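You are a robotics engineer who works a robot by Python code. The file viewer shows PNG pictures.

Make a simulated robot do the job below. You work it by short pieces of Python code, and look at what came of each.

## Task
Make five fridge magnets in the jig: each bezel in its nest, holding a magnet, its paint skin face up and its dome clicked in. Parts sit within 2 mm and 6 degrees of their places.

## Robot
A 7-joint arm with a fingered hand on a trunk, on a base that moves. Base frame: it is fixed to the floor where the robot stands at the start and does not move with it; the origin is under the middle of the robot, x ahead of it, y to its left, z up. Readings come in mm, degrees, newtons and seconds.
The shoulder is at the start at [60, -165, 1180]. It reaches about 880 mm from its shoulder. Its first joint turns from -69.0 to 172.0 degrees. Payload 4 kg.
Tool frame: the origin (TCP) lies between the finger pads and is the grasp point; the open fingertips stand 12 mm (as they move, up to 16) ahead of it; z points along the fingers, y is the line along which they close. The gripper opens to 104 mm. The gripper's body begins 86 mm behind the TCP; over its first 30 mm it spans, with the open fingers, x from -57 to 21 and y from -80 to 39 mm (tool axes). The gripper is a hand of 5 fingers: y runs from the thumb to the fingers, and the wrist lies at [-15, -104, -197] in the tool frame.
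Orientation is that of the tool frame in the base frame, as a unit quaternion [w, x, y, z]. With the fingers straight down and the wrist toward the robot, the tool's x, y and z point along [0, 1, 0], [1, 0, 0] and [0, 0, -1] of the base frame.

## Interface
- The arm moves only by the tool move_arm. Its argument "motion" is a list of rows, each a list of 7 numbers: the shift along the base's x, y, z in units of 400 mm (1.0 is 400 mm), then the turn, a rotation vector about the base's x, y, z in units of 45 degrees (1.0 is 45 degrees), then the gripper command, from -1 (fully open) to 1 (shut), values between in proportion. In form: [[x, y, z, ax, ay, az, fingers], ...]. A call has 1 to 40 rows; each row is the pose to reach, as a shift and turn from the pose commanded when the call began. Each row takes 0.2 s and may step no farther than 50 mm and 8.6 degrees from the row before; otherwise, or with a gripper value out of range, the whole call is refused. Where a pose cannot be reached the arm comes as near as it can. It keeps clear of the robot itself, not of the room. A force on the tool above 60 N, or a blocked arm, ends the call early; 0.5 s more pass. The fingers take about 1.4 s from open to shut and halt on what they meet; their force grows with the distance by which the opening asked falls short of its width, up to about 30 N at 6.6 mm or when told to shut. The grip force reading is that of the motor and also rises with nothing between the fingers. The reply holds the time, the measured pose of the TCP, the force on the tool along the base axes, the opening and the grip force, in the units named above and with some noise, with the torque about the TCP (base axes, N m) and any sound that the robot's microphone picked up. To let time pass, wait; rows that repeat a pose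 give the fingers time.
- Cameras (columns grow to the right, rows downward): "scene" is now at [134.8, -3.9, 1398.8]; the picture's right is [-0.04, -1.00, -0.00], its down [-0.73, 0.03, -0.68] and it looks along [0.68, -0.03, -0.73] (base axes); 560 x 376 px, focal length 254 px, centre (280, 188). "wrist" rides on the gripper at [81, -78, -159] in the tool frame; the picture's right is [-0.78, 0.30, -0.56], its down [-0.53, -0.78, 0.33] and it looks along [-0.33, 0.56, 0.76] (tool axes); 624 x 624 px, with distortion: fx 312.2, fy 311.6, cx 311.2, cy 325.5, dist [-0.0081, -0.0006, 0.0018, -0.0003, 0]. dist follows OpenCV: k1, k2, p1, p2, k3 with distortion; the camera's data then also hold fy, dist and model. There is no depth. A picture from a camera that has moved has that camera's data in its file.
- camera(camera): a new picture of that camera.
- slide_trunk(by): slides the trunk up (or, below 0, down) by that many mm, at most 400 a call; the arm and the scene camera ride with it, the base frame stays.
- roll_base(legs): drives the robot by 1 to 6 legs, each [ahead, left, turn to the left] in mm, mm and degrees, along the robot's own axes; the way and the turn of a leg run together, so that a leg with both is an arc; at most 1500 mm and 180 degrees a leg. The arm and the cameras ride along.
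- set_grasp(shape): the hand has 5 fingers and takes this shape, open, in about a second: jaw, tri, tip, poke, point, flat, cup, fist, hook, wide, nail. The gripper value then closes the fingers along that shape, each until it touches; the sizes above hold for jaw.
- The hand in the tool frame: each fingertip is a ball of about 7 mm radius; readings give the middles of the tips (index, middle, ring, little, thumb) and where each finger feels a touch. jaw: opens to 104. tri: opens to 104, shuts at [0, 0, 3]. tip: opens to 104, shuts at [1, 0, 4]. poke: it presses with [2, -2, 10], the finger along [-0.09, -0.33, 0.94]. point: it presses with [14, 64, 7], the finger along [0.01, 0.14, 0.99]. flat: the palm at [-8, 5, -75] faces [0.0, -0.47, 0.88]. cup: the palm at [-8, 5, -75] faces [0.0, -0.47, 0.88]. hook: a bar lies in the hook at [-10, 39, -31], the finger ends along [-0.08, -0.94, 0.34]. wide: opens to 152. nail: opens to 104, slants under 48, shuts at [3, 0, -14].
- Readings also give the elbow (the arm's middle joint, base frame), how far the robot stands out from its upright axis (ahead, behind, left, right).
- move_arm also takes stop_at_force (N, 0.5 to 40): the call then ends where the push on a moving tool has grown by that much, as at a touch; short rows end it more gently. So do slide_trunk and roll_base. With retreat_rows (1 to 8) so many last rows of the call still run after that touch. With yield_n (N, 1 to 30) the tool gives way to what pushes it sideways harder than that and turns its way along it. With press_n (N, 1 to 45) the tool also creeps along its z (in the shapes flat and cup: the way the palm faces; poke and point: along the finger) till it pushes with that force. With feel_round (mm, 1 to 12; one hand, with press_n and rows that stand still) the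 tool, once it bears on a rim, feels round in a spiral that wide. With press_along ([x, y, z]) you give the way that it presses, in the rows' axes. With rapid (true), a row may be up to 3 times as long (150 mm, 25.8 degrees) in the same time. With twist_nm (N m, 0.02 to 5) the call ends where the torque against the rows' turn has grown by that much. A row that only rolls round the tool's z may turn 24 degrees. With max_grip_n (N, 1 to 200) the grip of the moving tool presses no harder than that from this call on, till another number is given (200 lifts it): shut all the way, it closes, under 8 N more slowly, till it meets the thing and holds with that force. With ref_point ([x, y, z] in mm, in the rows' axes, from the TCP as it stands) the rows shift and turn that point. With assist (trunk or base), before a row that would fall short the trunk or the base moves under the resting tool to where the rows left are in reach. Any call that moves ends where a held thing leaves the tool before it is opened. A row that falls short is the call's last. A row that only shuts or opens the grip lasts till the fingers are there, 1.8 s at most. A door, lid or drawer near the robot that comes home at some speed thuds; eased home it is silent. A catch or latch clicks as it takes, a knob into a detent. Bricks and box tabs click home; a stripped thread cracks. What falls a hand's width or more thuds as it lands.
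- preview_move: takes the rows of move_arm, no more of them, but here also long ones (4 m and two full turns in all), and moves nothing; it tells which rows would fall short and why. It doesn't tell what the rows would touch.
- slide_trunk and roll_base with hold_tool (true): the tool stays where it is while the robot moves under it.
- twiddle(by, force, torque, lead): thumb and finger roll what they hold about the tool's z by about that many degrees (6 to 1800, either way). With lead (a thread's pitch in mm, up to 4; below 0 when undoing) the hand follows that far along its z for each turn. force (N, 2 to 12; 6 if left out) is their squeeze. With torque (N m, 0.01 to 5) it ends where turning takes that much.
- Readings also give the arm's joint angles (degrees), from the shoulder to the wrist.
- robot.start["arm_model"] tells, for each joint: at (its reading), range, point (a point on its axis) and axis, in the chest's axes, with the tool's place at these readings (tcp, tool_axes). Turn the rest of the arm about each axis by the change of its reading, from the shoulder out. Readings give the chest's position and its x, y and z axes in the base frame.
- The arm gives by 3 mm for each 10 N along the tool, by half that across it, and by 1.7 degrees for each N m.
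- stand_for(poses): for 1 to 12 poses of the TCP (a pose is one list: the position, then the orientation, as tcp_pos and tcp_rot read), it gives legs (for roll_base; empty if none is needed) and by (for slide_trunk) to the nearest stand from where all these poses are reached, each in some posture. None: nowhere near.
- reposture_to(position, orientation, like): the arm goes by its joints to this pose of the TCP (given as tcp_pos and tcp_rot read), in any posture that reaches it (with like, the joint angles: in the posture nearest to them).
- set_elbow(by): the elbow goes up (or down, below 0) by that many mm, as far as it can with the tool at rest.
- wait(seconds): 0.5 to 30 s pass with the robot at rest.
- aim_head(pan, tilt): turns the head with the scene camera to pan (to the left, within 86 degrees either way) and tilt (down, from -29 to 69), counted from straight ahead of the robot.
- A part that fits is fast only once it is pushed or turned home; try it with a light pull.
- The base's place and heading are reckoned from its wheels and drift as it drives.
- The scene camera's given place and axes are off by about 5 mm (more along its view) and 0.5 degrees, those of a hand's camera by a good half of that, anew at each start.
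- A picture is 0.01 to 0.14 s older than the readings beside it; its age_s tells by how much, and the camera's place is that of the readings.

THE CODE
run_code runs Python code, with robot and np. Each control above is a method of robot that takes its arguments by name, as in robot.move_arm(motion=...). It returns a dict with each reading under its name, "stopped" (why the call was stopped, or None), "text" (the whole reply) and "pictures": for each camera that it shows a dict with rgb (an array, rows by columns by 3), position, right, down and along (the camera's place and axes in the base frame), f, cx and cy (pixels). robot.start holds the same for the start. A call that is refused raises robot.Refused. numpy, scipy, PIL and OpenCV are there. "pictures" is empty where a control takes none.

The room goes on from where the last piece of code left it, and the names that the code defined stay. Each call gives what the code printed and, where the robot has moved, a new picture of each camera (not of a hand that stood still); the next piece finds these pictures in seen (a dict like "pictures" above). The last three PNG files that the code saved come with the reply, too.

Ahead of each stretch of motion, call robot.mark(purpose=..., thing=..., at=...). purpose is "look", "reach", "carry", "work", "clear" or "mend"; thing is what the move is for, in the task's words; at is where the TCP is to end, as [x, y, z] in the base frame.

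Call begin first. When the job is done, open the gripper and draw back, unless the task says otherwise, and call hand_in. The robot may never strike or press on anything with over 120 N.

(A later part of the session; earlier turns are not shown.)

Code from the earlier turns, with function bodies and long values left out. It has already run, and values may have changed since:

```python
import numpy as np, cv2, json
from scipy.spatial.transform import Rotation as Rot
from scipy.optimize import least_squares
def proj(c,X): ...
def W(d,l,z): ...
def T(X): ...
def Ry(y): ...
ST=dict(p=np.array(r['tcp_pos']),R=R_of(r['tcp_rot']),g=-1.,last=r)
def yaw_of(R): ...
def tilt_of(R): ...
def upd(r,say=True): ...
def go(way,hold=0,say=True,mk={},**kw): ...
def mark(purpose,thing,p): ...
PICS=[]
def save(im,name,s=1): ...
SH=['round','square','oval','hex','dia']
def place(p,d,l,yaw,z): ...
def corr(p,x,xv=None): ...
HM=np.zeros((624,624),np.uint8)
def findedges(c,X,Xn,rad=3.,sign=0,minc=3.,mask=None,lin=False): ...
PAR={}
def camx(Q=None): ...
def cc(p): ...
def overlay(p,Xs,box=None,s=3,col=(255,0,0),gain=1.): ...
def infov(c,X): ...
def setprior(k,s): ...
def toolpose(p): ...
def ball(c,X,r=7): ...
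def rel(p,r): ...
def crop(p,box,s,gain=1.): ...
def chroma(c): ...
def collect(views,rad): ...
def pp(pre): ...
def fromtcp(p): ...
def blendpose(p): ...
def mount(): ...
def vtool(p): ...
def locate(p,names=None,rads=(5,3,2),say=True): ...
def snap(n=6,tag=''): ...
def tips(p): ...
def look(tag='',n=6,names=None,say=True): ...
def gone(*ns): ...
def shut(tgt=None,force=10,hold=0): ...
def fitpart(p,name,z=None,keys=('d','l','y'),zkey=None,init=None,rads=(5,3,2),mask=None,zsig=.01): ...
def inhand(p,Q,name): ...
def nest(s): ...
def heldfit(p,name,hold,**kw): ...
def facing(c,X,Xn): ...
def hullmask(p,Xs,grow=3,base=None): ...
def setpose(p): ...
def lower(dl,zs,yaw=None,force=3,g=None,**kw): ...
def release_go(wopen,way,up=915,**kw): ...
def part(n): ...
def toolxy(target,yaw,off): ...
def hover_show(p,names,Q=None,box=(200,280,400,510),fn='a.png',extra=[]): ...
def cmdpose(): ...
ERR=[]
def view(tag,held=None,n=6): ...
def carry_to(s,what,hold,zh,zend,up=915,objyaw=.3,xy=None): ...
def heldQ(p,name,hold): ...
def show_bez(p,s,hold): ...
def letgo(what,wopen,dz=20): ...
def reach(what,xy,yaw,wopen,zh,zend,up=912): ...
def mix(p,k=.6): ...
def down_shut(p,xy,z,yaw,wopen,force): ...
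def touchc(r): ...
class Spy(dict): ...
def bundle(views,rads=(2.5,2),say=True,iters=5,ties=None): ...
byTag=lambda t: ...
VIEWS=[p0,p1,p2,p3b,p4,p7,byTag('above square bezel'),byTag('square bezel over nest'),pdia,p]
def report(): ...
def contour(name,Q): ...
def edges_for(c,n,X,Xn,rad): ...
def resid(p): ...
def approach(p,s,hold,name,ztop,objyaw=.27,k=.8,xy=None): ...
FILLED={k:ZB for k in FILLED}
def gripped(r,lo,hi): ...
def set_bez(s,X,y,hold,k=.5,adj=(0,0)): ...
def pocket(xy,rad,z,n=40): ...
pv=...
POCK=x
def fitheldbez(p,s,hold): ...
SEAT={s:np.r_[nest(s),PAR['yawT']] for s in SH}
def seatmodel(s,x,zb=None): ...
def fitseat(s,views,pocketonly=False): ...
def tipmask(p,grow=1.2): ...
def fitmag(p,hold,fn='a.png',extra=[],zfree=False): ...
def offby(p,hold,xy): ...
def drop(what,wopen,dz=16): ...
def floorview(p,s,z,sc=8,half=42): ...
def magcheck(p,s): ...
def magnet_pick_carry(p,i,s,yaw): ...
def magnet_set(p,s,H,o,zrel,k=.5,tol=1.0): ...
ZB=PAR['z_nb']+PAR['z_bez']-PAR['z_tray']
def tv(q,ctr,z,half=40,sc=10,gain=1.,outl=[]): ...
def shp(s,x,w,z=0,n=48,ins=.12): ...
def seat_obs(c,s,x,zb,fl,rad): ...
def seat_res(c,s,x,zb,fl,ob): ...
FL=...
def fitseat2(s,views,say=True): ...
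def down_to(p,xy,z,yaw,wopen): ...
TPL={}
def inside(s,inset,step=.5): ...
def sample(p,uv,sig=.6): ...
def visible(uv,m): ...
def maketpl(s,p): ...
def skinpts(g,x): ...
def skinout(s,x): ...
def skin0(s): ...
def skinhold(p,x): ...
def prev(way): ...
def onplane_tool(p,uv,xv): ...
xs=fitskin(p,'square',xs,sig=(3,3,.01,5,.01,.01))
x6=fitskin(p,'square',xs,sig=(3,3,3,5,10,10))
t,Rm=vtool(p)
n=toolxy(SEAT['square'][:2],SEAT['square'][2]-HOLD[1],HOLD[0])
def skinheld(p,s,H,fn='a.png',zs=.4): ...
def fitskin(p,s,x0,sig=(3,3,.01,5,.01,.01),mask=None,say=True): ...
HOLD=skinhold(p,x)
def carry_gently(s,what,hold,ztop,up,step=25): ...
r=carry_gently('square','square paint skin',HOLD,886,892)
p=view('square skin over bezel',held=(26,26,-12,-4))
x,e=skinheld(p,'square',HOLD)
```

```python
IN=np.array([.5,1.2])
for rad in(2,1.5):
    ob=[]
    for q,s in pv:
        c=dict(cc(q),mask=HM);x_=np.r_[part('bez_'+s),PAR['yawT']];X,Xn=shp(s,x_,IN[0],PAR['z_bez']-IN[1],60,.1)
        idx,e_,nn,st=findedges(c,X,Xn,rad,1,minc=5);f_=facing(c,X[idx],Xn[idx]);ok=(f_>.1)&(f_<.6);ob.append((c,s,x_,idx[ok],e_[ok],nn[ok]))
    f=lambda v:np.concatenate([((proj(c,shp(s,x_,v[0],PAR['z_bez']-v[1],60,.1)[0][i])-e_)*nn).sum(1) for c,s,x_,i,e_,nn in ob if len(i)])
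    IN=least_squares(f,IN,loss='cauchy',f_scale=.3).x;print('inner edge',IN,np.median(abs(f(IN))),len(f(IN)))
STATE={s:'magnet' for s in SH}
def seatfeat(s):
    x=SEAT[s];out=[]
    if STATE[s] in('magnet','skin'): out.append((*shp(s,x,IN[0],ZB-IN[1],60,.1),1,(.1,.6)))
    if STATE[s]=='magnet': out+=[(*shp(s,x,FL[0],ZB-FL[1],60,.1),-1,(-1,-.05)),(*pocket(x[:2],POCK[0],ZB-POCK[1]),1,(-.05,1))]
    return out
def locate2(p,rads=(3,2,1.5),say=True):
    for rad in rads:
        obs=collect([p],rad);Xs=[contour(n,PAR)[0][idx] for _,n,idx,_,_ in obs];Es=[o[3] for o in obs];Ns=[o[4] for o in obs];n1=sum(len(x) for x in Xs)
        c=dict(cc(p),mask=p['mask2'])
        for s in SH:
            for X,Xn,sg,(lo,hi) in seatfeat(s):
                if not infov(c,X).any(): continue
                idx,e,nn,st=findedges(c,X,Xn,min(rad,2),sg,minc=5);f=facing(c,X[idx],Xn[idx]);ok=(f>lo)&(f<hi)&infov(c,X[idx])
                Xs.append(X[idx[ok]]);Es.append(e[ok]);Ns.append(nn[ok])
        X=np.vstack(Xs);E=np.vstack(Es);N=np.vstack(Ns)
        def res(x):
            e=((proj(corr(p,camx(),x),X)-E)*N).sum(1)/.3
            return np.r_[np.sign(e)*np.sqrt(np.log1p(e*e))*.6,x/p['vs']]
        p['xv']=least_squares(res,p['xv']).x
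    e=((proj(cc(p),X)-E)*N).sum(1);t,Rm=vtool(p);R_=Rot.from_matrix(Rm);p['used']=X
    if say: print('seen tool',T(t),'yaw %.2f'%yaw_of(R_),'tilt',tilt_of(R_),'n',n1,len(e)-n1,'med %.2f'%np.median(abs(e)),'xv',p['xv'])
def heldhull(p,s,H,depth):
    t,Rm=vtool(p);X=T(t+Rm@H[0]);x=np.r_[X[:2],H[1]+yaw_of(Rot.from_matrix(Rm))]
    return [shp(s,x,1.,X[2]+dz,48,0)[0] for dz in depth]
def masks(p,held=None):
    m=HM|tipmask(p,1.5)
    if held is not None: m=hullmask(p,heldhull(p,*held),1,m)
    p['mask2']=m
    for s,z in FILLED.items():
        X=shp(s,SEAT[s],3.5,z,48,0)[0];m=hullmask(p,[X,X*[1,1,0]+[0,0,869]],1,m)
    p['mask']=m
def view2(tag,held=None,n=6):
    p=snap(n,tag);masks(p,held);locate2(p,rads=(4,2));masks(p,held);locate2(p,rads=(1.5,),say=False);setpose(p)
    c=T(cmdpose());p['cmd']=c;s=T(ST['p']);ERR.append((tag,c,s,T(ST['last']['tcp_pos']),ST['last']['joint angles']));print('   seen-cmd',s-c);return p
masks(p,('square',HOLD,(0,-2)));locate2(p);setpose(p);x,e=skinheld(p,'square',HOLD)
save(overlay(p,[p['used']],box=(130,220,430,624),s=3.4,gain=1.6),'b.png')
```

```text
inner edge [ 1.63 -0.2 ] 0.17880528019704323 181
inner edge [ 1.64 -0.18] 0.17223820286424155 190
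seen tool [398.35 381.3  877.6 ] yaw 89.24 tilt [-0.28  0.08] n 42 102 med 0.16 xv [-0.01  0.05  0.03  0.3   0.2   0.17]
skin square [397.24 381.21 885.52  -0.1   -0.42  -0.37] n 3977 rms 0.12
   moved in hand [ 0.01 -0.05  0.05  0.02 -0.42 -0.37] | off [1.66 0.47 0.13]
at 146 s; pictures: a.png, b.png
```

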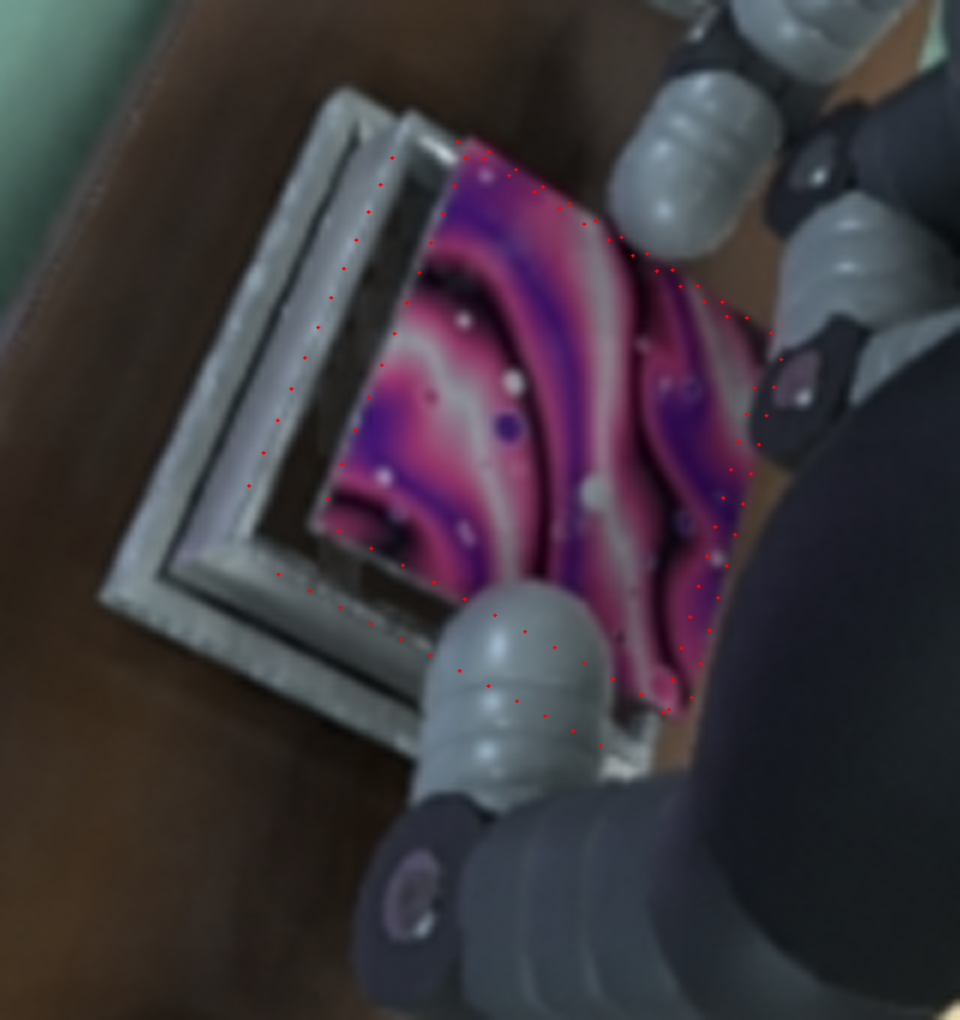

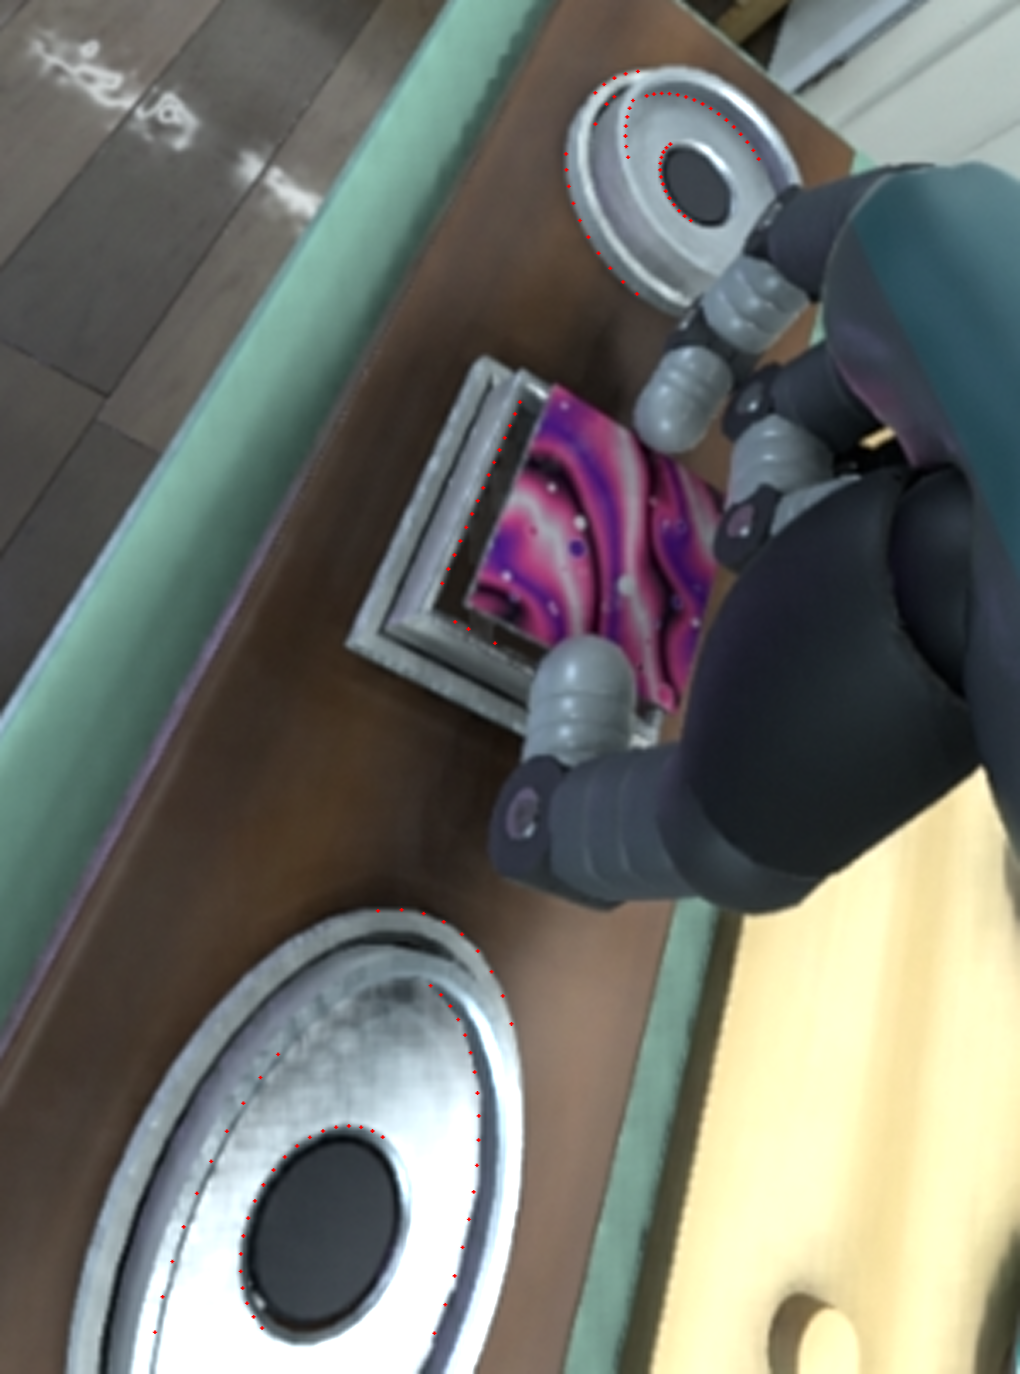

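```python
HOLD=skinhold(p,x)
here=T(ST['p'])
r=lower(here[:2]+[-.9,-.3],[875.8,874.6,874.6],force=None)
p=view2('square skin low',('square',HOLD,(0,-2)));x,e=skinheld(p,'square',HOLD)
```

```text
t 146.6 stop: None | tcp [397.19 381.2  873.5 ] yaw 89.28 tilt [-0.25  0.06] F [0.28 0.58 0.2 ] w 36.8 g 5.0 tips [1.4, 24.6, -13.0] [1.0, -26.9, -15.2]
   >> touch: [[-3.3, 20.9, -8.1], -, -, -, [-2.7, -22.3, -6.8]]
   >> joints allow a turn about the tool's z of: [0.0, -180.0]
seen tool [397.14 381.3  874.35] yaw 89.25 tilt [-0.25  0.11] n 68 101 med 0.19 xv [ 0.    0.07  0.05  0.46  0.26 -0.21]
   seen-cmd [ 1.6   0.41 -0.94]
skin square [395.95 381.23 882.31   0.05  -0.28  -0.43] n 3974 rms 0.13
   moved in hand [-0.02  0.01  0.04  0.13 -0.28 -0.43] | off [0.37 0.48 0.28]
at 147 s; pictures: scene, wrist, a.png
```

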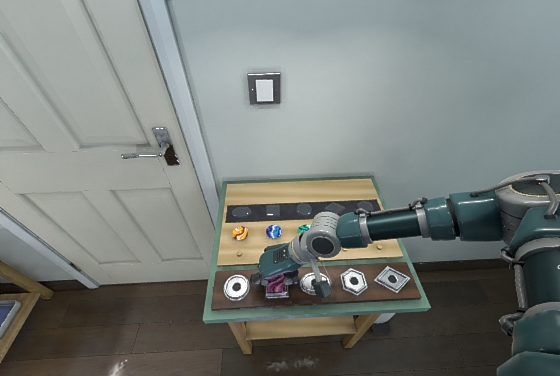

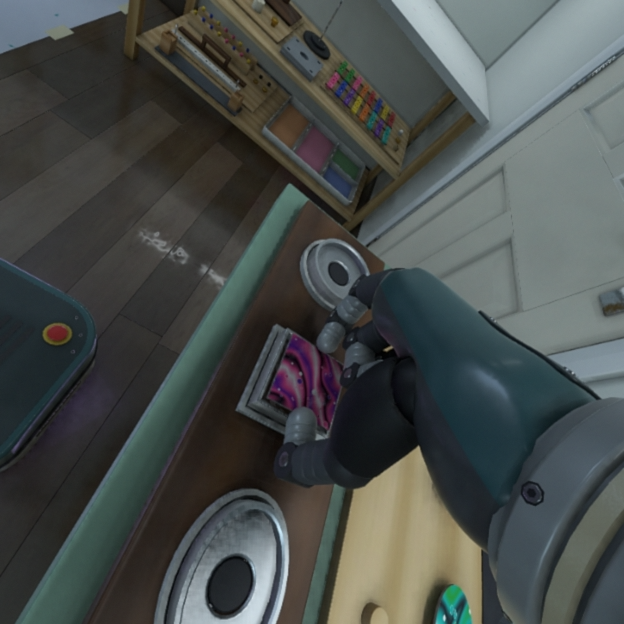

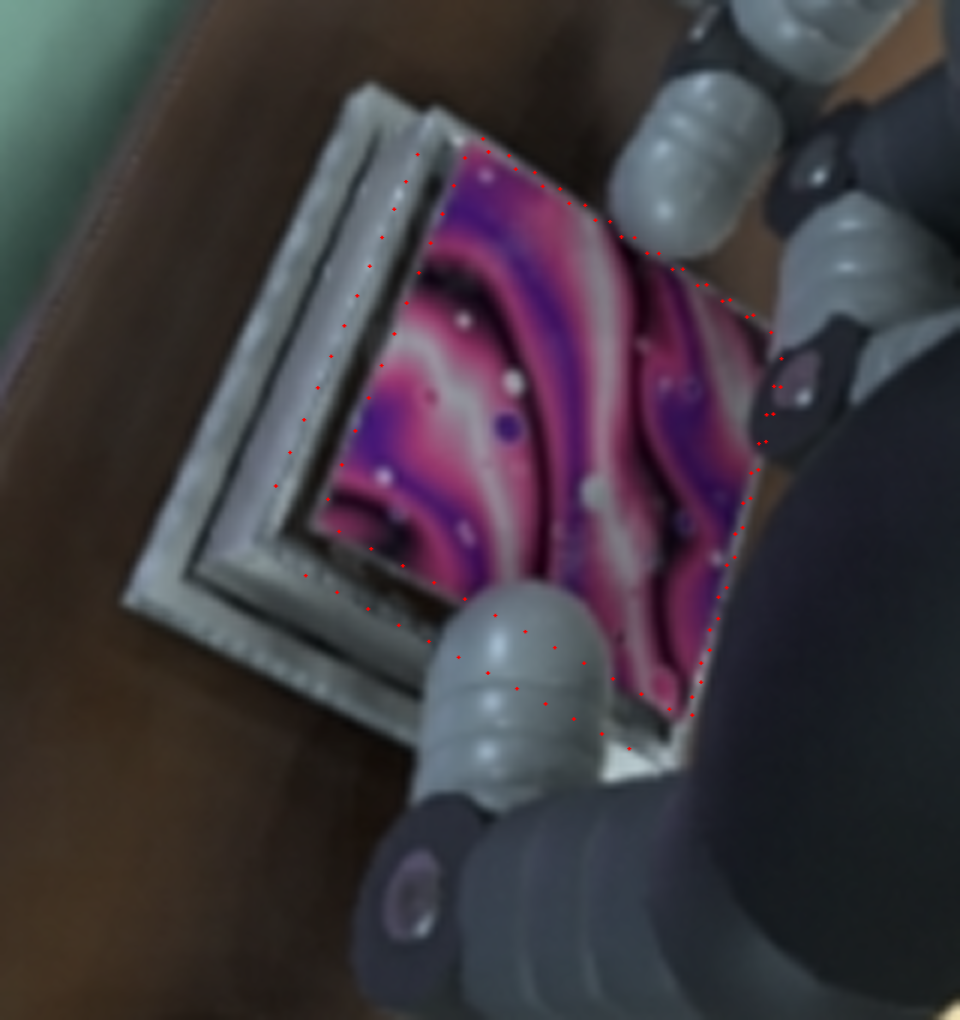

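```python
r=drop('square paint skin',46,dz=22)
STATE['square']='skin'
p=view2('after square skin')
def skincheck(p,s,fn='a.png'):
    x=fitskin(p,s,np.r_[SEAT[s][:2],ZB-5,SEAT[s][2],0,0],sig=(3,3,3,5,10,10),mask=p['mask2']);print('   in bezel: off',x[:2]-SEAT[s][:2],'below rim %.2f'%(ZB-x[2]),'yaw %.2f'%(x[3]-SEAT[s][2]),'tilt',x[4:])
    u=np.clip(proj(cc(p),skinout(s,x)).mean(0).astype(int),70,554)
    if fn: save(overlay(p,[skinout(s,x)],box=(u[0]-70,u[1]-70,u[0]+70,u[1]+70),s=6,gain=1.4),fn)
    return x
x=skincheck(p,'square')
```

```text
t 148.3 stop: None | tcp [396.93 379.87 896.6 ] yaw 89.28 tilt [-0.25  0.06] F [ 0.35 -0.5   0.  ] w 45.6 g 0.1 tips [0.7, 30.1, -13.1] [0.8, -30.4, -15.1]
   >> joints allow a turn about the tool's z of: [0.0, -180.0]
seen tool [395.87 381.18 896.93] yaw 89.27 tilt [-0.28  0.15] n 64 121 med 0.18 xv [ 0.06  0.04  0.03 -0.38 -0.75 -0.03]
   seen-cmd [-0.03  0.81 -0.4 ]
skin square [396.63 381.72 872.38   0.44   1.67   0.38] n 5577 rms 0.18
   in bezel: off [1.04 0.98] below rim 6.81 yaw 0.67 tilt [1.67 0.38]
at 148 s; pictures: scene, wrist, a.png
```

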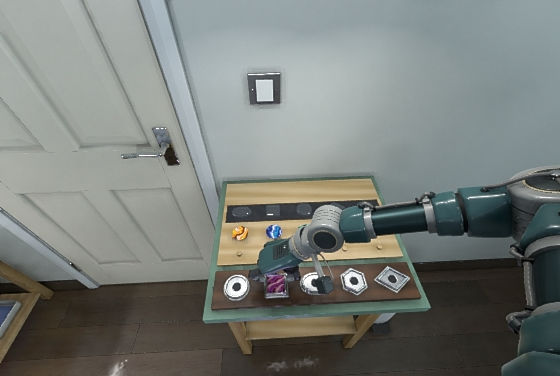

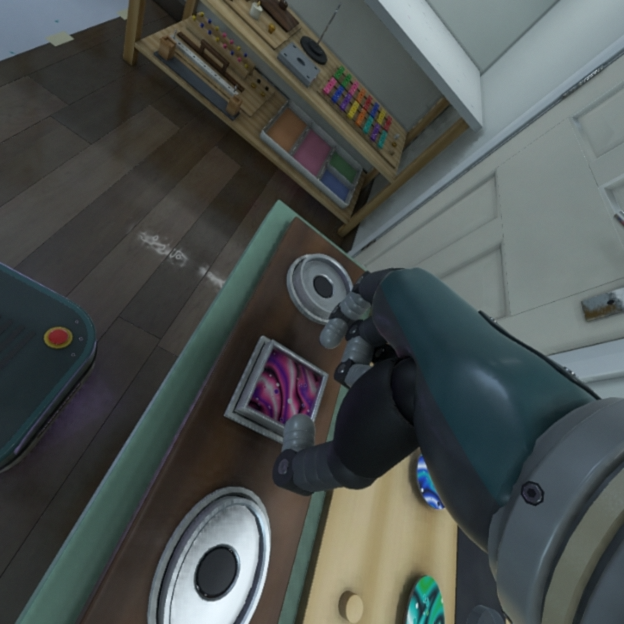

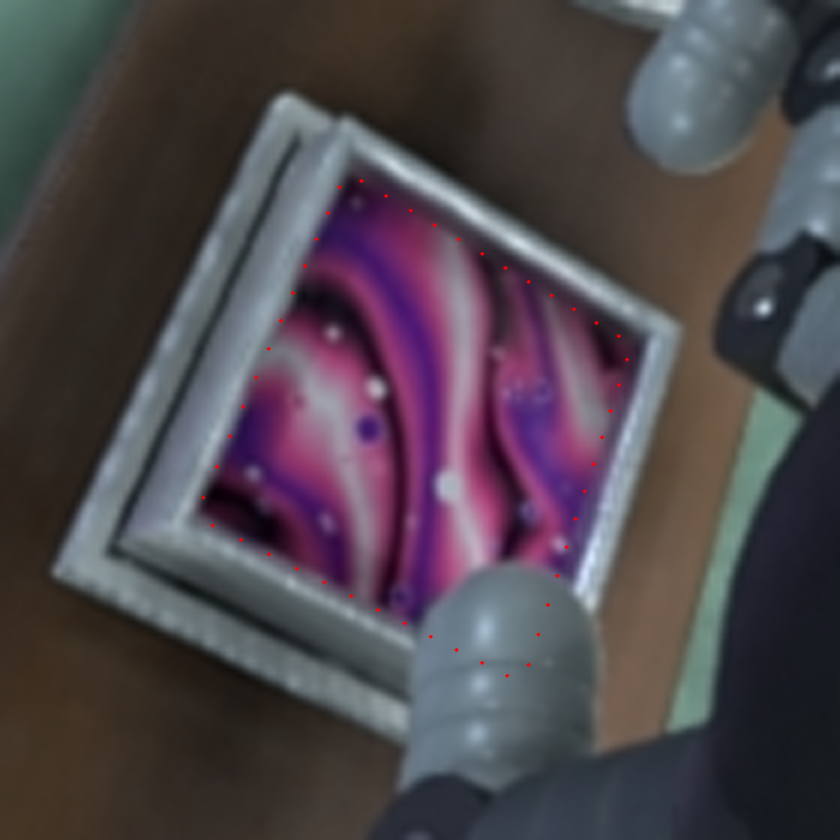

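```python
PINN=np.array([.9,-.3]);ZN=8.2
def skin_reach(s,what,yaw,wopen):
    b=toolxy(part('skin_'+s),yaw,PINN)
    r=reach(what,b,yaw,wopen,874,861,up=892)
    p=view2('above %s skin'%s);VIEWS.append(p);maketpl_best(s,p)
    x=fitskin(p,s,skin0(s),mask=p['mask2']);print(b,skin0(s))
    if np.linalg.norm(T(ST['p'])[:2]-b)>3.5: return p
    r=down_to(p,b,PAR['z_skin']-ZN,yaw,wopen)
    p=view2('at %s skin'%s);x=fitskin(p,s,skin0(s),mask=p['mask2']);t,Rm=vtool(p);print('skin in tool',Rm.T@(W(*x[:3])-t))
    save(overlay(p,[skinout(s,x)],box=(215,310,375,480),s=6,gain=1.4),'a.png');return p
def maketpl_best(s,pnow):
    # the sharpest picture in which the whole skin is seen on its post
    g=inside(s,1.2);best=None
    for q in PICS:
        if 'skin_'+s not in q.get('names',[]) or not any(q is v for v in VIEWS): continue
        X=place(g,*part('skin_'+s),PAR['skin_%s_y'%s],PAR['z_skin'])
        if not infov(cc(q),X).all(): continue
        uv=proj(cc(q),X);ok=visible(uv,q.get('mask2',HM))
        if ok.mean()<.9: continue
        sv=np.linalg.svd(np.linalg.lstsq(np.c_[g,np.ones(len(g))],uv,rcond=None)[0][:2])[1][1]*ok.mean()**3
        if best is None or sv>best[0]: best=(sv,q)
    print('template from',best[1]['tag'],best[0]);maketpl(s,best[1])
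p=skin_reach('round','round paint skin',30.,49)
```

```text
t 151.0 stop: None | tcp [559.71 381.82 874.7 ] yaw 29.92 tilt [-0.4  -0.12] F [0. 0. 1.] w 48.9 g 0.1 tips [0.6, 30.6, -13.2] [0.9, -31.7, -14.1]
   >> joints allow a turn about the tool's z of: [170.0, -20.0]
seen tool [560.16 382.15 873.76] yaw 29.88 tilt [-0.46 -0.06] n 336 4 med 0.11 xv [-0.03 -0.02  0.06  0.07  0.12 -0.27]
   seen-cmd [ 1.6   0.95 -0.2 ]
template from in2 1.2416756483206084
template round 6493 of 6493
skin round [557.7  381.19 869.07   0.34  -0.    -0.  ] n 5622 rms 0.15
[558.38 380.59] [557.67 381.22 869.07   0.28   0.     0.  ]
t 152.0 stop: None | tcp [557.44 380.31 860.5 ] yaw 29.92 tilt [ 0.08 -0.14] F [ 0.61 -0.6  -0.4 ] w 48.9 g 0.1 tips [0.6, 30.6, -13.2] [0.9, -31.7, -14.1]
   >> joints allow a turn about the tool's z of: [170.0, -20.0]
seen tool [557.92 381.3  860.94] yaw 29.91 tilt [ 0.02 -0.08] n 318 3 med 0.11 xv [ 0.06 -0.01  0.05  0.74 -0.71 -0.44]
   seen-cmd [ 0.46  1.24 -0.01]
skin round [557.62 381.16 869.07   0.44  -0.     0.  ] n 4369 rms 0.16
skin in tool [ 0.01 -0.33 -8.13]
at 152 s; pictures: scene, wrist, a.png
```

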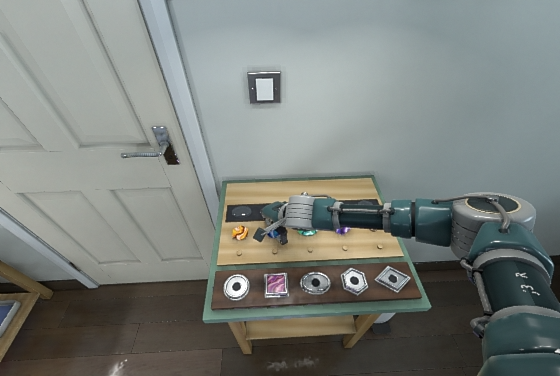

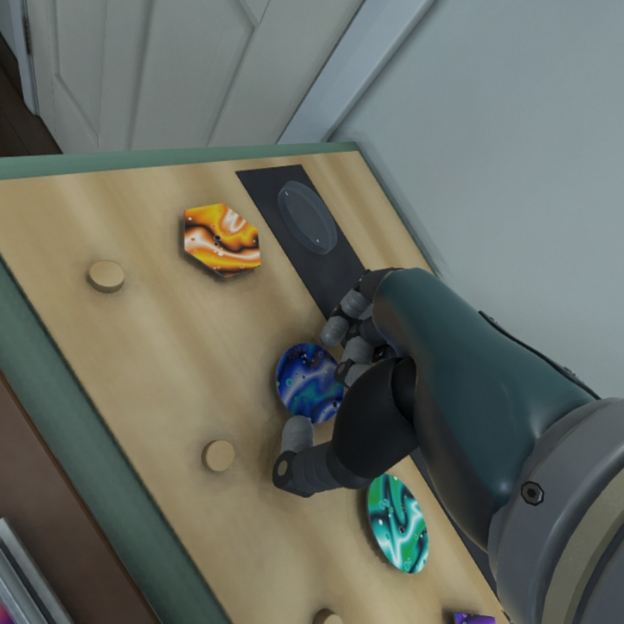

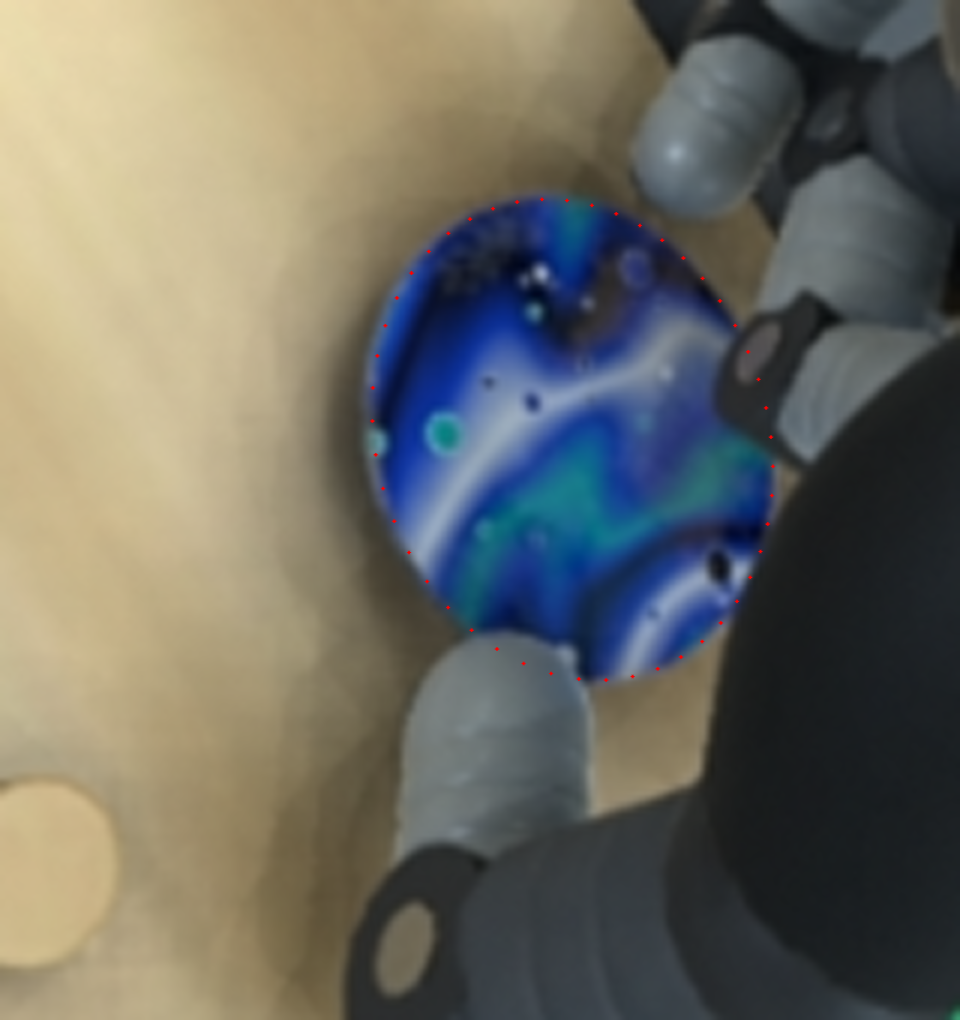

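```python
def skin_take(s,what):
    r=shut(None,5);gone('skin_'+s)
    H=(np.array([.5,-.3,-ZN]),PAR['yawT']-yaw_of(ST['R']))
    pg=view2('gripped %s skin'%s,(s,H,(0,-2)))
    x=fitskin(pg,s,skin0(s),sig=(3,3,.3,5,3,3),mask=HM|tipmask(pg,1.5));H=skinhold(pg,x);print('hold',H)
    n=toolxy(SEAT[s][:2],SEAT[s][2]-H[1],H[0]);mark('carry',what,(n[0],n[1],874.5))
    r=upd(robot.move_arm(motion=[[0.,0,z/400,0,0,0,1.] for z in(3,10,18,23)]))
    p=view2('%s skin lifted'%s,(s,H,(0,-2)));x,e=skinheld(p,s,H,fn='b.png',zs=.6)
    return p,H,x,r
p,H0,x,r=skin_take('round','round paint skin')
```

```text
t 153.1 stop: None | tcp [557.48 380.21 860.6 ] yaw 29.92 tilt [ 0.08 -0.14] F [0.   0.22 0.4 ] w 41.0 g 4.9 tips [2.3, 28.7, -13.2] [1.6, -29.2, -14.3]
   >> mean force: [-0.03, -0.1, -0.04]
   >> touch: [[-0.7, 24.2, -6.6], -, -, -, [-0.6, -23.0, -7.5]]
   >> joints allow a turn about the tool's z of: [170.0, -20.0]
seen tool [557.94 381.12 861.05] yaw 29.89 tilt [ 0.02 -0.06] n 308 3 med 0.10 xv [ 0.06 -0.01  0.07  0.77 -0.68 -0.44]
   seen-cmd [0.31 1.89 0.19]
skin round [557.94 381.26 869.11   1.26  -1.75   0.09] n 4111 rms 0.16
hold (array([ 0.1 ,  0.07, -8.07]), np.float64(-28.628240829210977))
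t 154.3 stop: None | tcp [558.14 381.41 884.8 ] yaw 29.92 tilt [ 0.11 -0.03] F [-1.1  0.7  0.3] w 41.0 g 4.6 tips [2.3, 28.7, -13.2] [1.6, -29.2, -14.3]
   >> touch: [[-0.5, 24.1, -7.1], -, -, -, [-1.3, -24.2, -6.4]]
   >> joints allow a turn about the tool's z of: [160.0, -20.0]
seen tool [558.26 380.39 884.21] yaw 29.85 tilt [ 0.04 -0.04] n 339 10 med 0.12 xv [-0.02 -0.06  0.01 -0.19  0.4   0.02]
   seen-cmd [0.64 1.14 0.37]
skin round [557.98 380.54 892.55   1.17  -2.31   0.24] n 4130 rms 0.14
   moved in hand [-0.29  0.03  0.26 -0.05 -2.31  0.24] | off [163.05 -99.4    0.93]
at 154 s; pictures: scene, wrist, b.png
```

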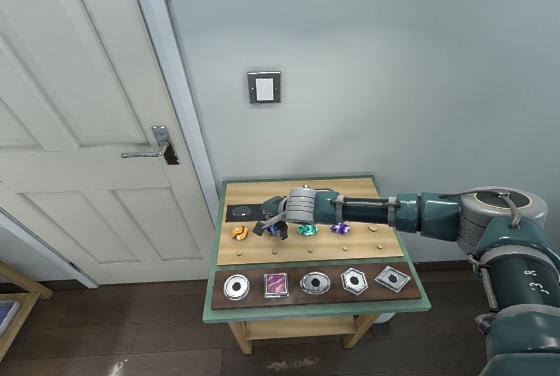

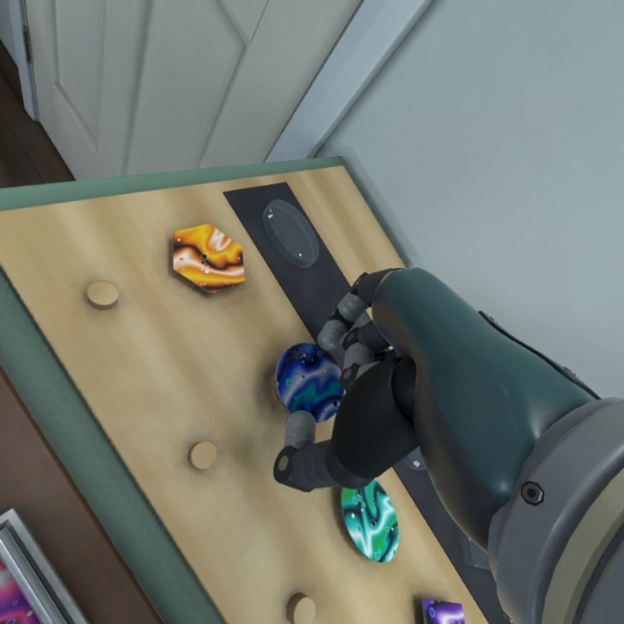

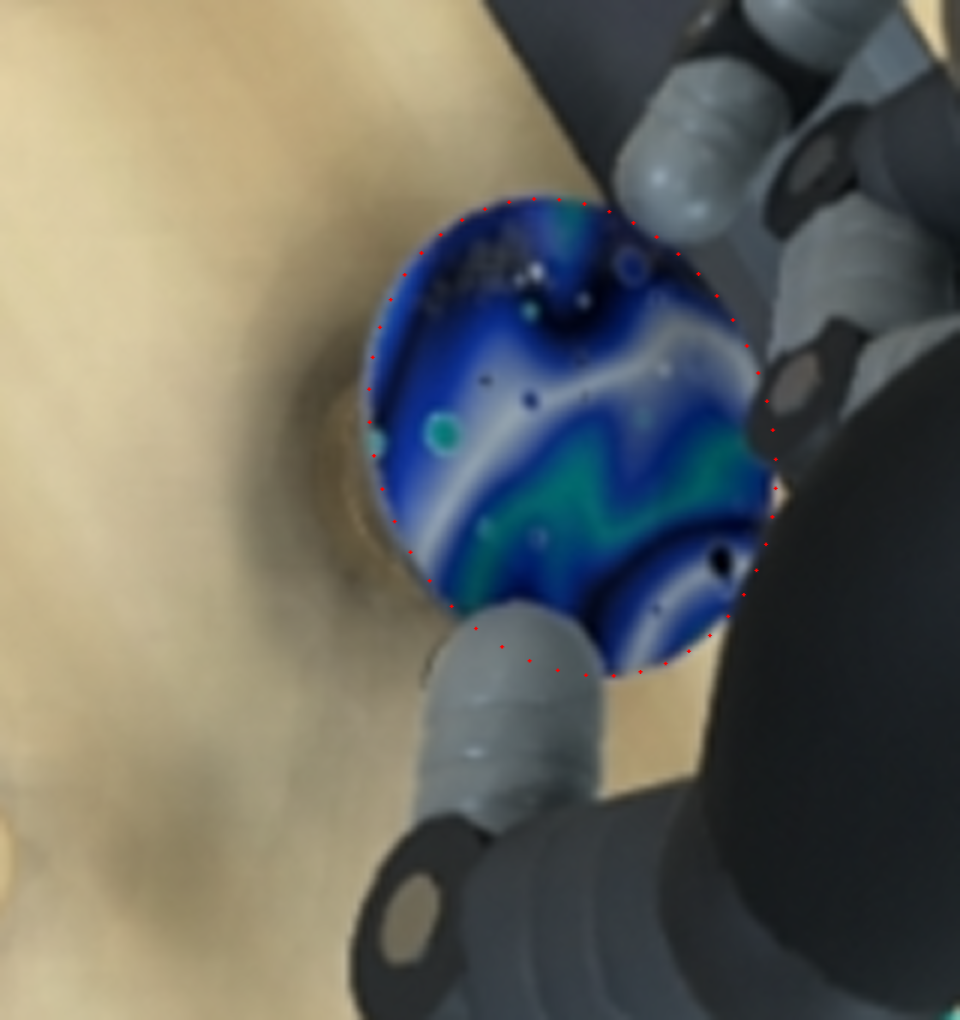

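```python
def skin_carry(p,s,what,H0,x):
    H=skinhold(p,x);H=((H[0]+H0[0])/2,H[1]) if False else H
    r=carry_gently(s,what,H,886,892,step=30)
    if r['stopped']: return None,None,None
    p=view2('%s skin over bezel'%s,(s,H,(0,-2)));x,e=skinheld(p,s,H,zs=.3);return p,skinhold(p,x),e
def skin_lower(p,s,H,e,zt=874.6,k=.55,tol=.75):
    here=T(ST['p']);kw={} if abs(e[2])<.6 or s=='round' else dict(yaw=yaw_of(ST['R'])-e[2])
    r=lower(here[:2]-e[:2]*k,[(here[2]+zt)/2,zt,zt],force=None,**kw)
    p=view2('%s skin low'%s,(s,H,(0,-2)));x,e=skinheld(p,s,H,zs=.3)
    if np.linalg.norm(e[:2])>tol:
        here=T(ST['p']);r=lower(here[:2]-e[:2]*.55,[min(here[2],zt+.2)]*2,force=None)
        p=view2('%s skin low2'%s,(s,H,(0,-2)));x,e=skinheld(p,s,H,zs=.3)
    return p,e
def skin_drop(s,what,wopen):
    r=drop(what,wopen,dz=20);STATE[s]='skin';p=view2('after %s skin'%s);return p,skincheck(p,s,'c.png')
p,HOLD,e=skin_carry(p,'round','round paint skin',H0,x)
if p is not None and np.linalg.norm(e[:2])<3.5:
    p,e=skin_lower(p,'round',HOLD,e)
```

```text
t 156.3 stop: None | tcp [397.1  480.83 877.9 ] yaw 29.35 tilt [ 0.11 -0.03] F [ 0.12 -0.49  0.9 ] w 41.0 g 5.1 tips [2.3, 28.7, -13.2] [1.6, -29.2, -14.3]
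   >> touch: [[-2.3, 24.4, -6.6], -, -, -, [0.0, -24.4, -6.9]]
   >> joints allow a turn about the tool's z of: [100.0, -60.0]
seen tool [396.18 481.71 878.11] yaw 29.32 tilt [0.07 0.  ] n 202 43 med 0.10 xv [ 0.01 -0.01  0.02 -0.51  0.16 -0.97]
   seen-cmd [1.1  1.99 0.46]
skin round [395.81 481.88 886.45   0.43  -2.09   0.25] n 4138 rms 0.11
   moved in hand [-0.09  0.01  0.01 -0.22 -2.09  0.25] | off [0.88 1.94 0.19]
t 157.1 stop: None | tcp [396.13 481.47 875.4 ] yaw 29.43 tilt [0. 0.] F [-0.23 -0.22  1.1 ] w 41.0 g 4.7 tips [1.1, 28.6, -14.1] [1.7, -29.5, -15.0]
   >> touch: [[-0.6, 23.2, -7.6], -, -, -, [-0.4, -24.4, -7.2]]
   >> joints allow a turn about the tool's z of: [100.0, -60.0]
seen tool [394.99 480.43 874.71] yaw 29.32 tilt [0.02 0.  ] n 218 39 med 0.08 xv [-0.05  0.02  0.02  0.21  1.11 -0.12]
   seen-cmd [0.85 1.44 0.93]
skin round [394.4  480.86 883.02  -0.87  -0.8   -0.09] n 4193 rms 0.13
   moved in hand [-0.22  0.23 -0.01 -1.29 -0.8  -0.09] | off [-0.52  0.91 -1.1 ]
t 157.6 stop: None | tcp [395.68 479.16 874.2 ] yaw 29.43 tilt [0. 0.] F [0.86 0.29 0.  ] w 41.0 g 5.3 tips [1.1, 28.6, -14.1] [1.7, -29.5, -15.0]
   >> touch: [[-1.2, 23.6, -6.9], -, -, -, [0.2, -23.9, -7.1]]
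   >> joints allow a turn about the tool's z of: [100.0, -60.0]
seen tool [394.98 479.49 874.44] yaw 29.36 tilt [0.03 0.02] n 218 45 med 0.13 xv [-0.    0.01  0.05  0.35 -0.05 -0.58]
   seen-cmd [0.57 1.02 0.67]
skin round [394.35 479.89 882.76  -0.86  -0.69  -0.02] n 4204 rms 0.14
   moved in hand [-0.25  0.22 -0.   -1.33 -0.69 -0.02] | off [-0.58 -0.06 -1.1 ]
at 158 s; pictures: scene, wrist, a.png
```

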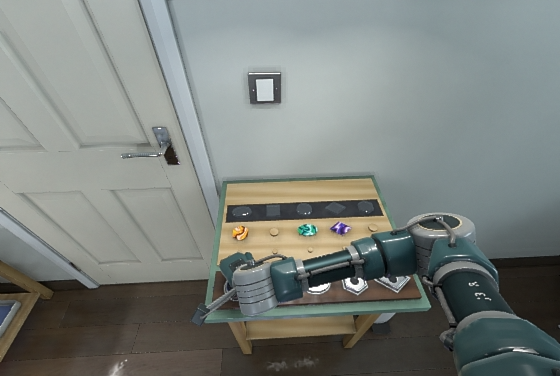

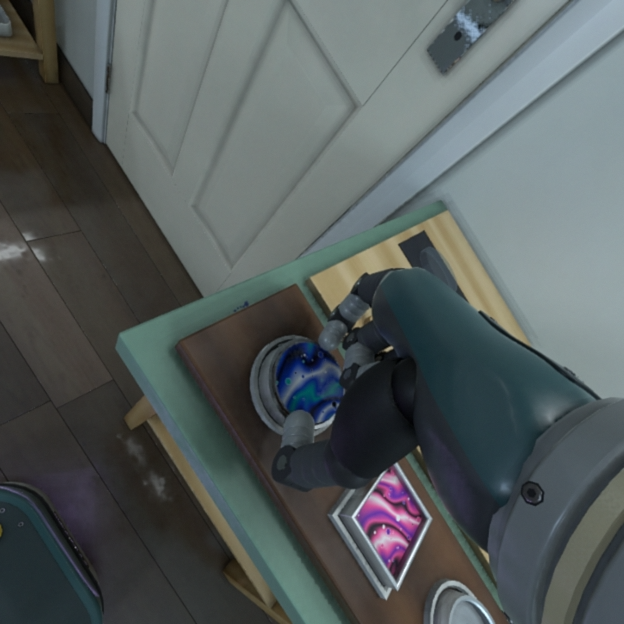

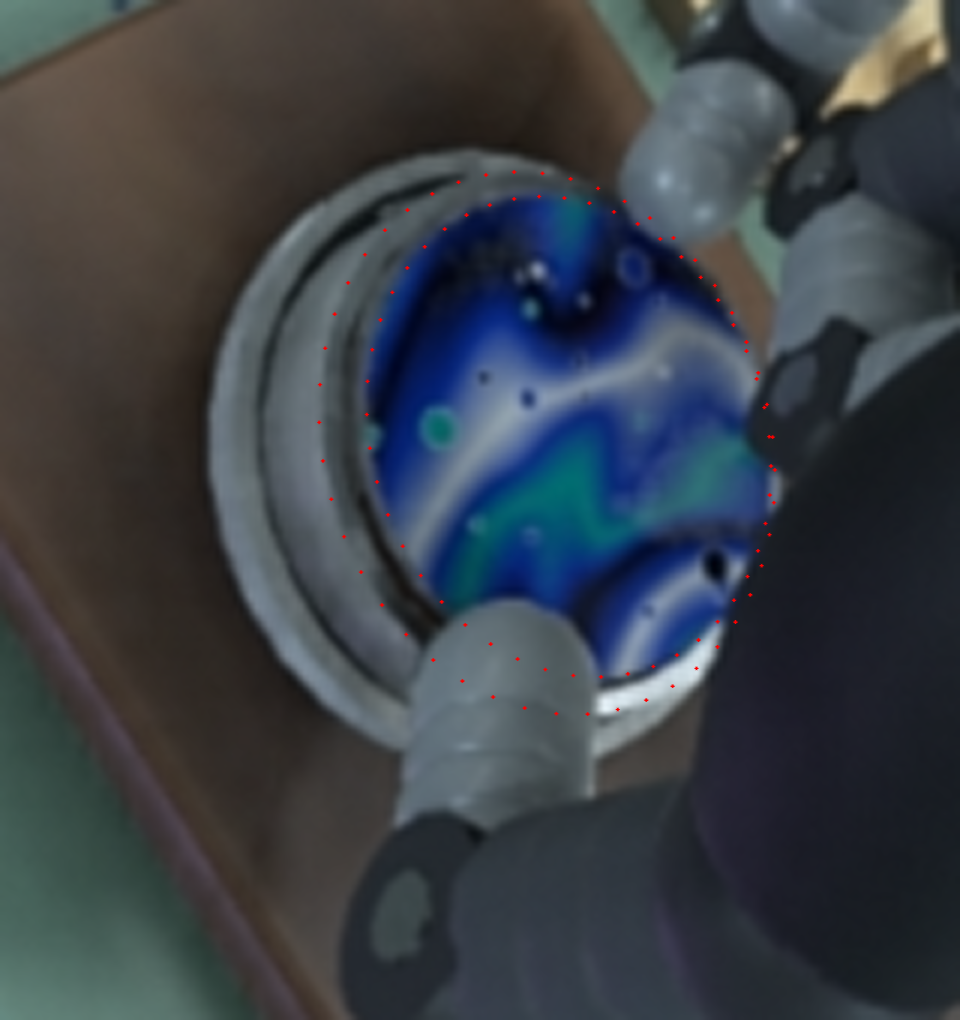

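```python
p,x=skin_drop('round','round paint skin',49)
xs_=skincheck(p,'square',None)
if ZB-x[2]>3 and np.abs(x[4:]).max()<4:
    p=skin_reach('hex','hexagon paint skin',30.3,48)
```

```text
t 159.5 stop: None | tcp [395.69 479.6  894.6 ] yaw 29.43 tilt [ 0.11 -0.03] F [ 0.22 -0.   -0.7 ] w 49.0 g 0.0 tips [1.2, 31.8, -14.3] [1.6, -31.9, -12.4]
   >> joints allow a turn about the tool's z of: [100.0, -60.0]
seen tool [394.91 479.14 895.28] yaw 29.34 tilt [ 0.13 -0.01] n 202 55 med 0.09 xv [-0.04  0.05  0.03  0.25  0.39 -0.33]
   seen-cmd [-0.26  0.81  0.82]
skin round [394.73 479.62 875.08  -1.04  -0.87   1.69] n 5965 rms 0.16
   in bezel: off [-0.2  -0.33] below rim 4.11 yaw -1.28 tilt [-0.87  1.69]
skin square [395.86 380.4  874.32  -0.23   0.23   0.08] n 4887 rms 0.12
   in bezel: off [ 0.28 -0.35] below rim 4.87 yaw -0.00 tilt [0.23 0.08]
t 161.1 stop: None | tcp [558.11 481.61 874.7 ] yaw 29.92 tilt [-0.11  0.03] F [ 0.13 -0.27  0.3 ] w 47.9 g 0.1 tips [1.2, 31.8, -14.3] [1.1, -32.2, -13.5]
   >> joints allow a turn about the tool's z of: [130.0, -30.0]
seen tool [558.09 482.4  874.82] yaw 29.88 tilt [-0.17 -0.12] n 184 6 med 0.09 xv [-0.05 -0.   -0.04 -0.37 -0.4  -0.25]
   seen-cmd [0.16 1.47 0.79]
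template from above round skin 1.2938498542924628
template hex 6311 of 6311
skin hex [557.16 481.12 869.07   0.29   0.     0.  ] n 5557 rms 0.13
[557.9  480.62] [557.18 481.24 869.07   0.28   0.     0.  ]
t 162.0 stop: None | tcp [559.75 478.84 861.2 ] yaw 30.41 tilt [0.36 0.01] F [ 0.39 -0.59 -0.2 ] w 47.9 g 0.1 tips [1.2, 31.8, -14.3] [1.1, -32.2, -13.5]
   >> joints allow a turn about the tool's z of: [120.0, -30.0]
seen tool [558.35 480.05 859.98] yaw 30.36 tilt [ 0.24 -0.02] n 161 3 med 0.06 xv [-0.05 -0.04  0.05 -0.98 -0.63 -0.69]
   seen-cmd [ 0.53  0.29 -0.44]
skin hex [557.23 481.1  869.07   0.29   0.     0.  ] n 4462 rms 0.14
skin in tool [ 1.46 -0.4  -9.11]
at 162 s; pictures: scene, wrist, c.png, a.png
```

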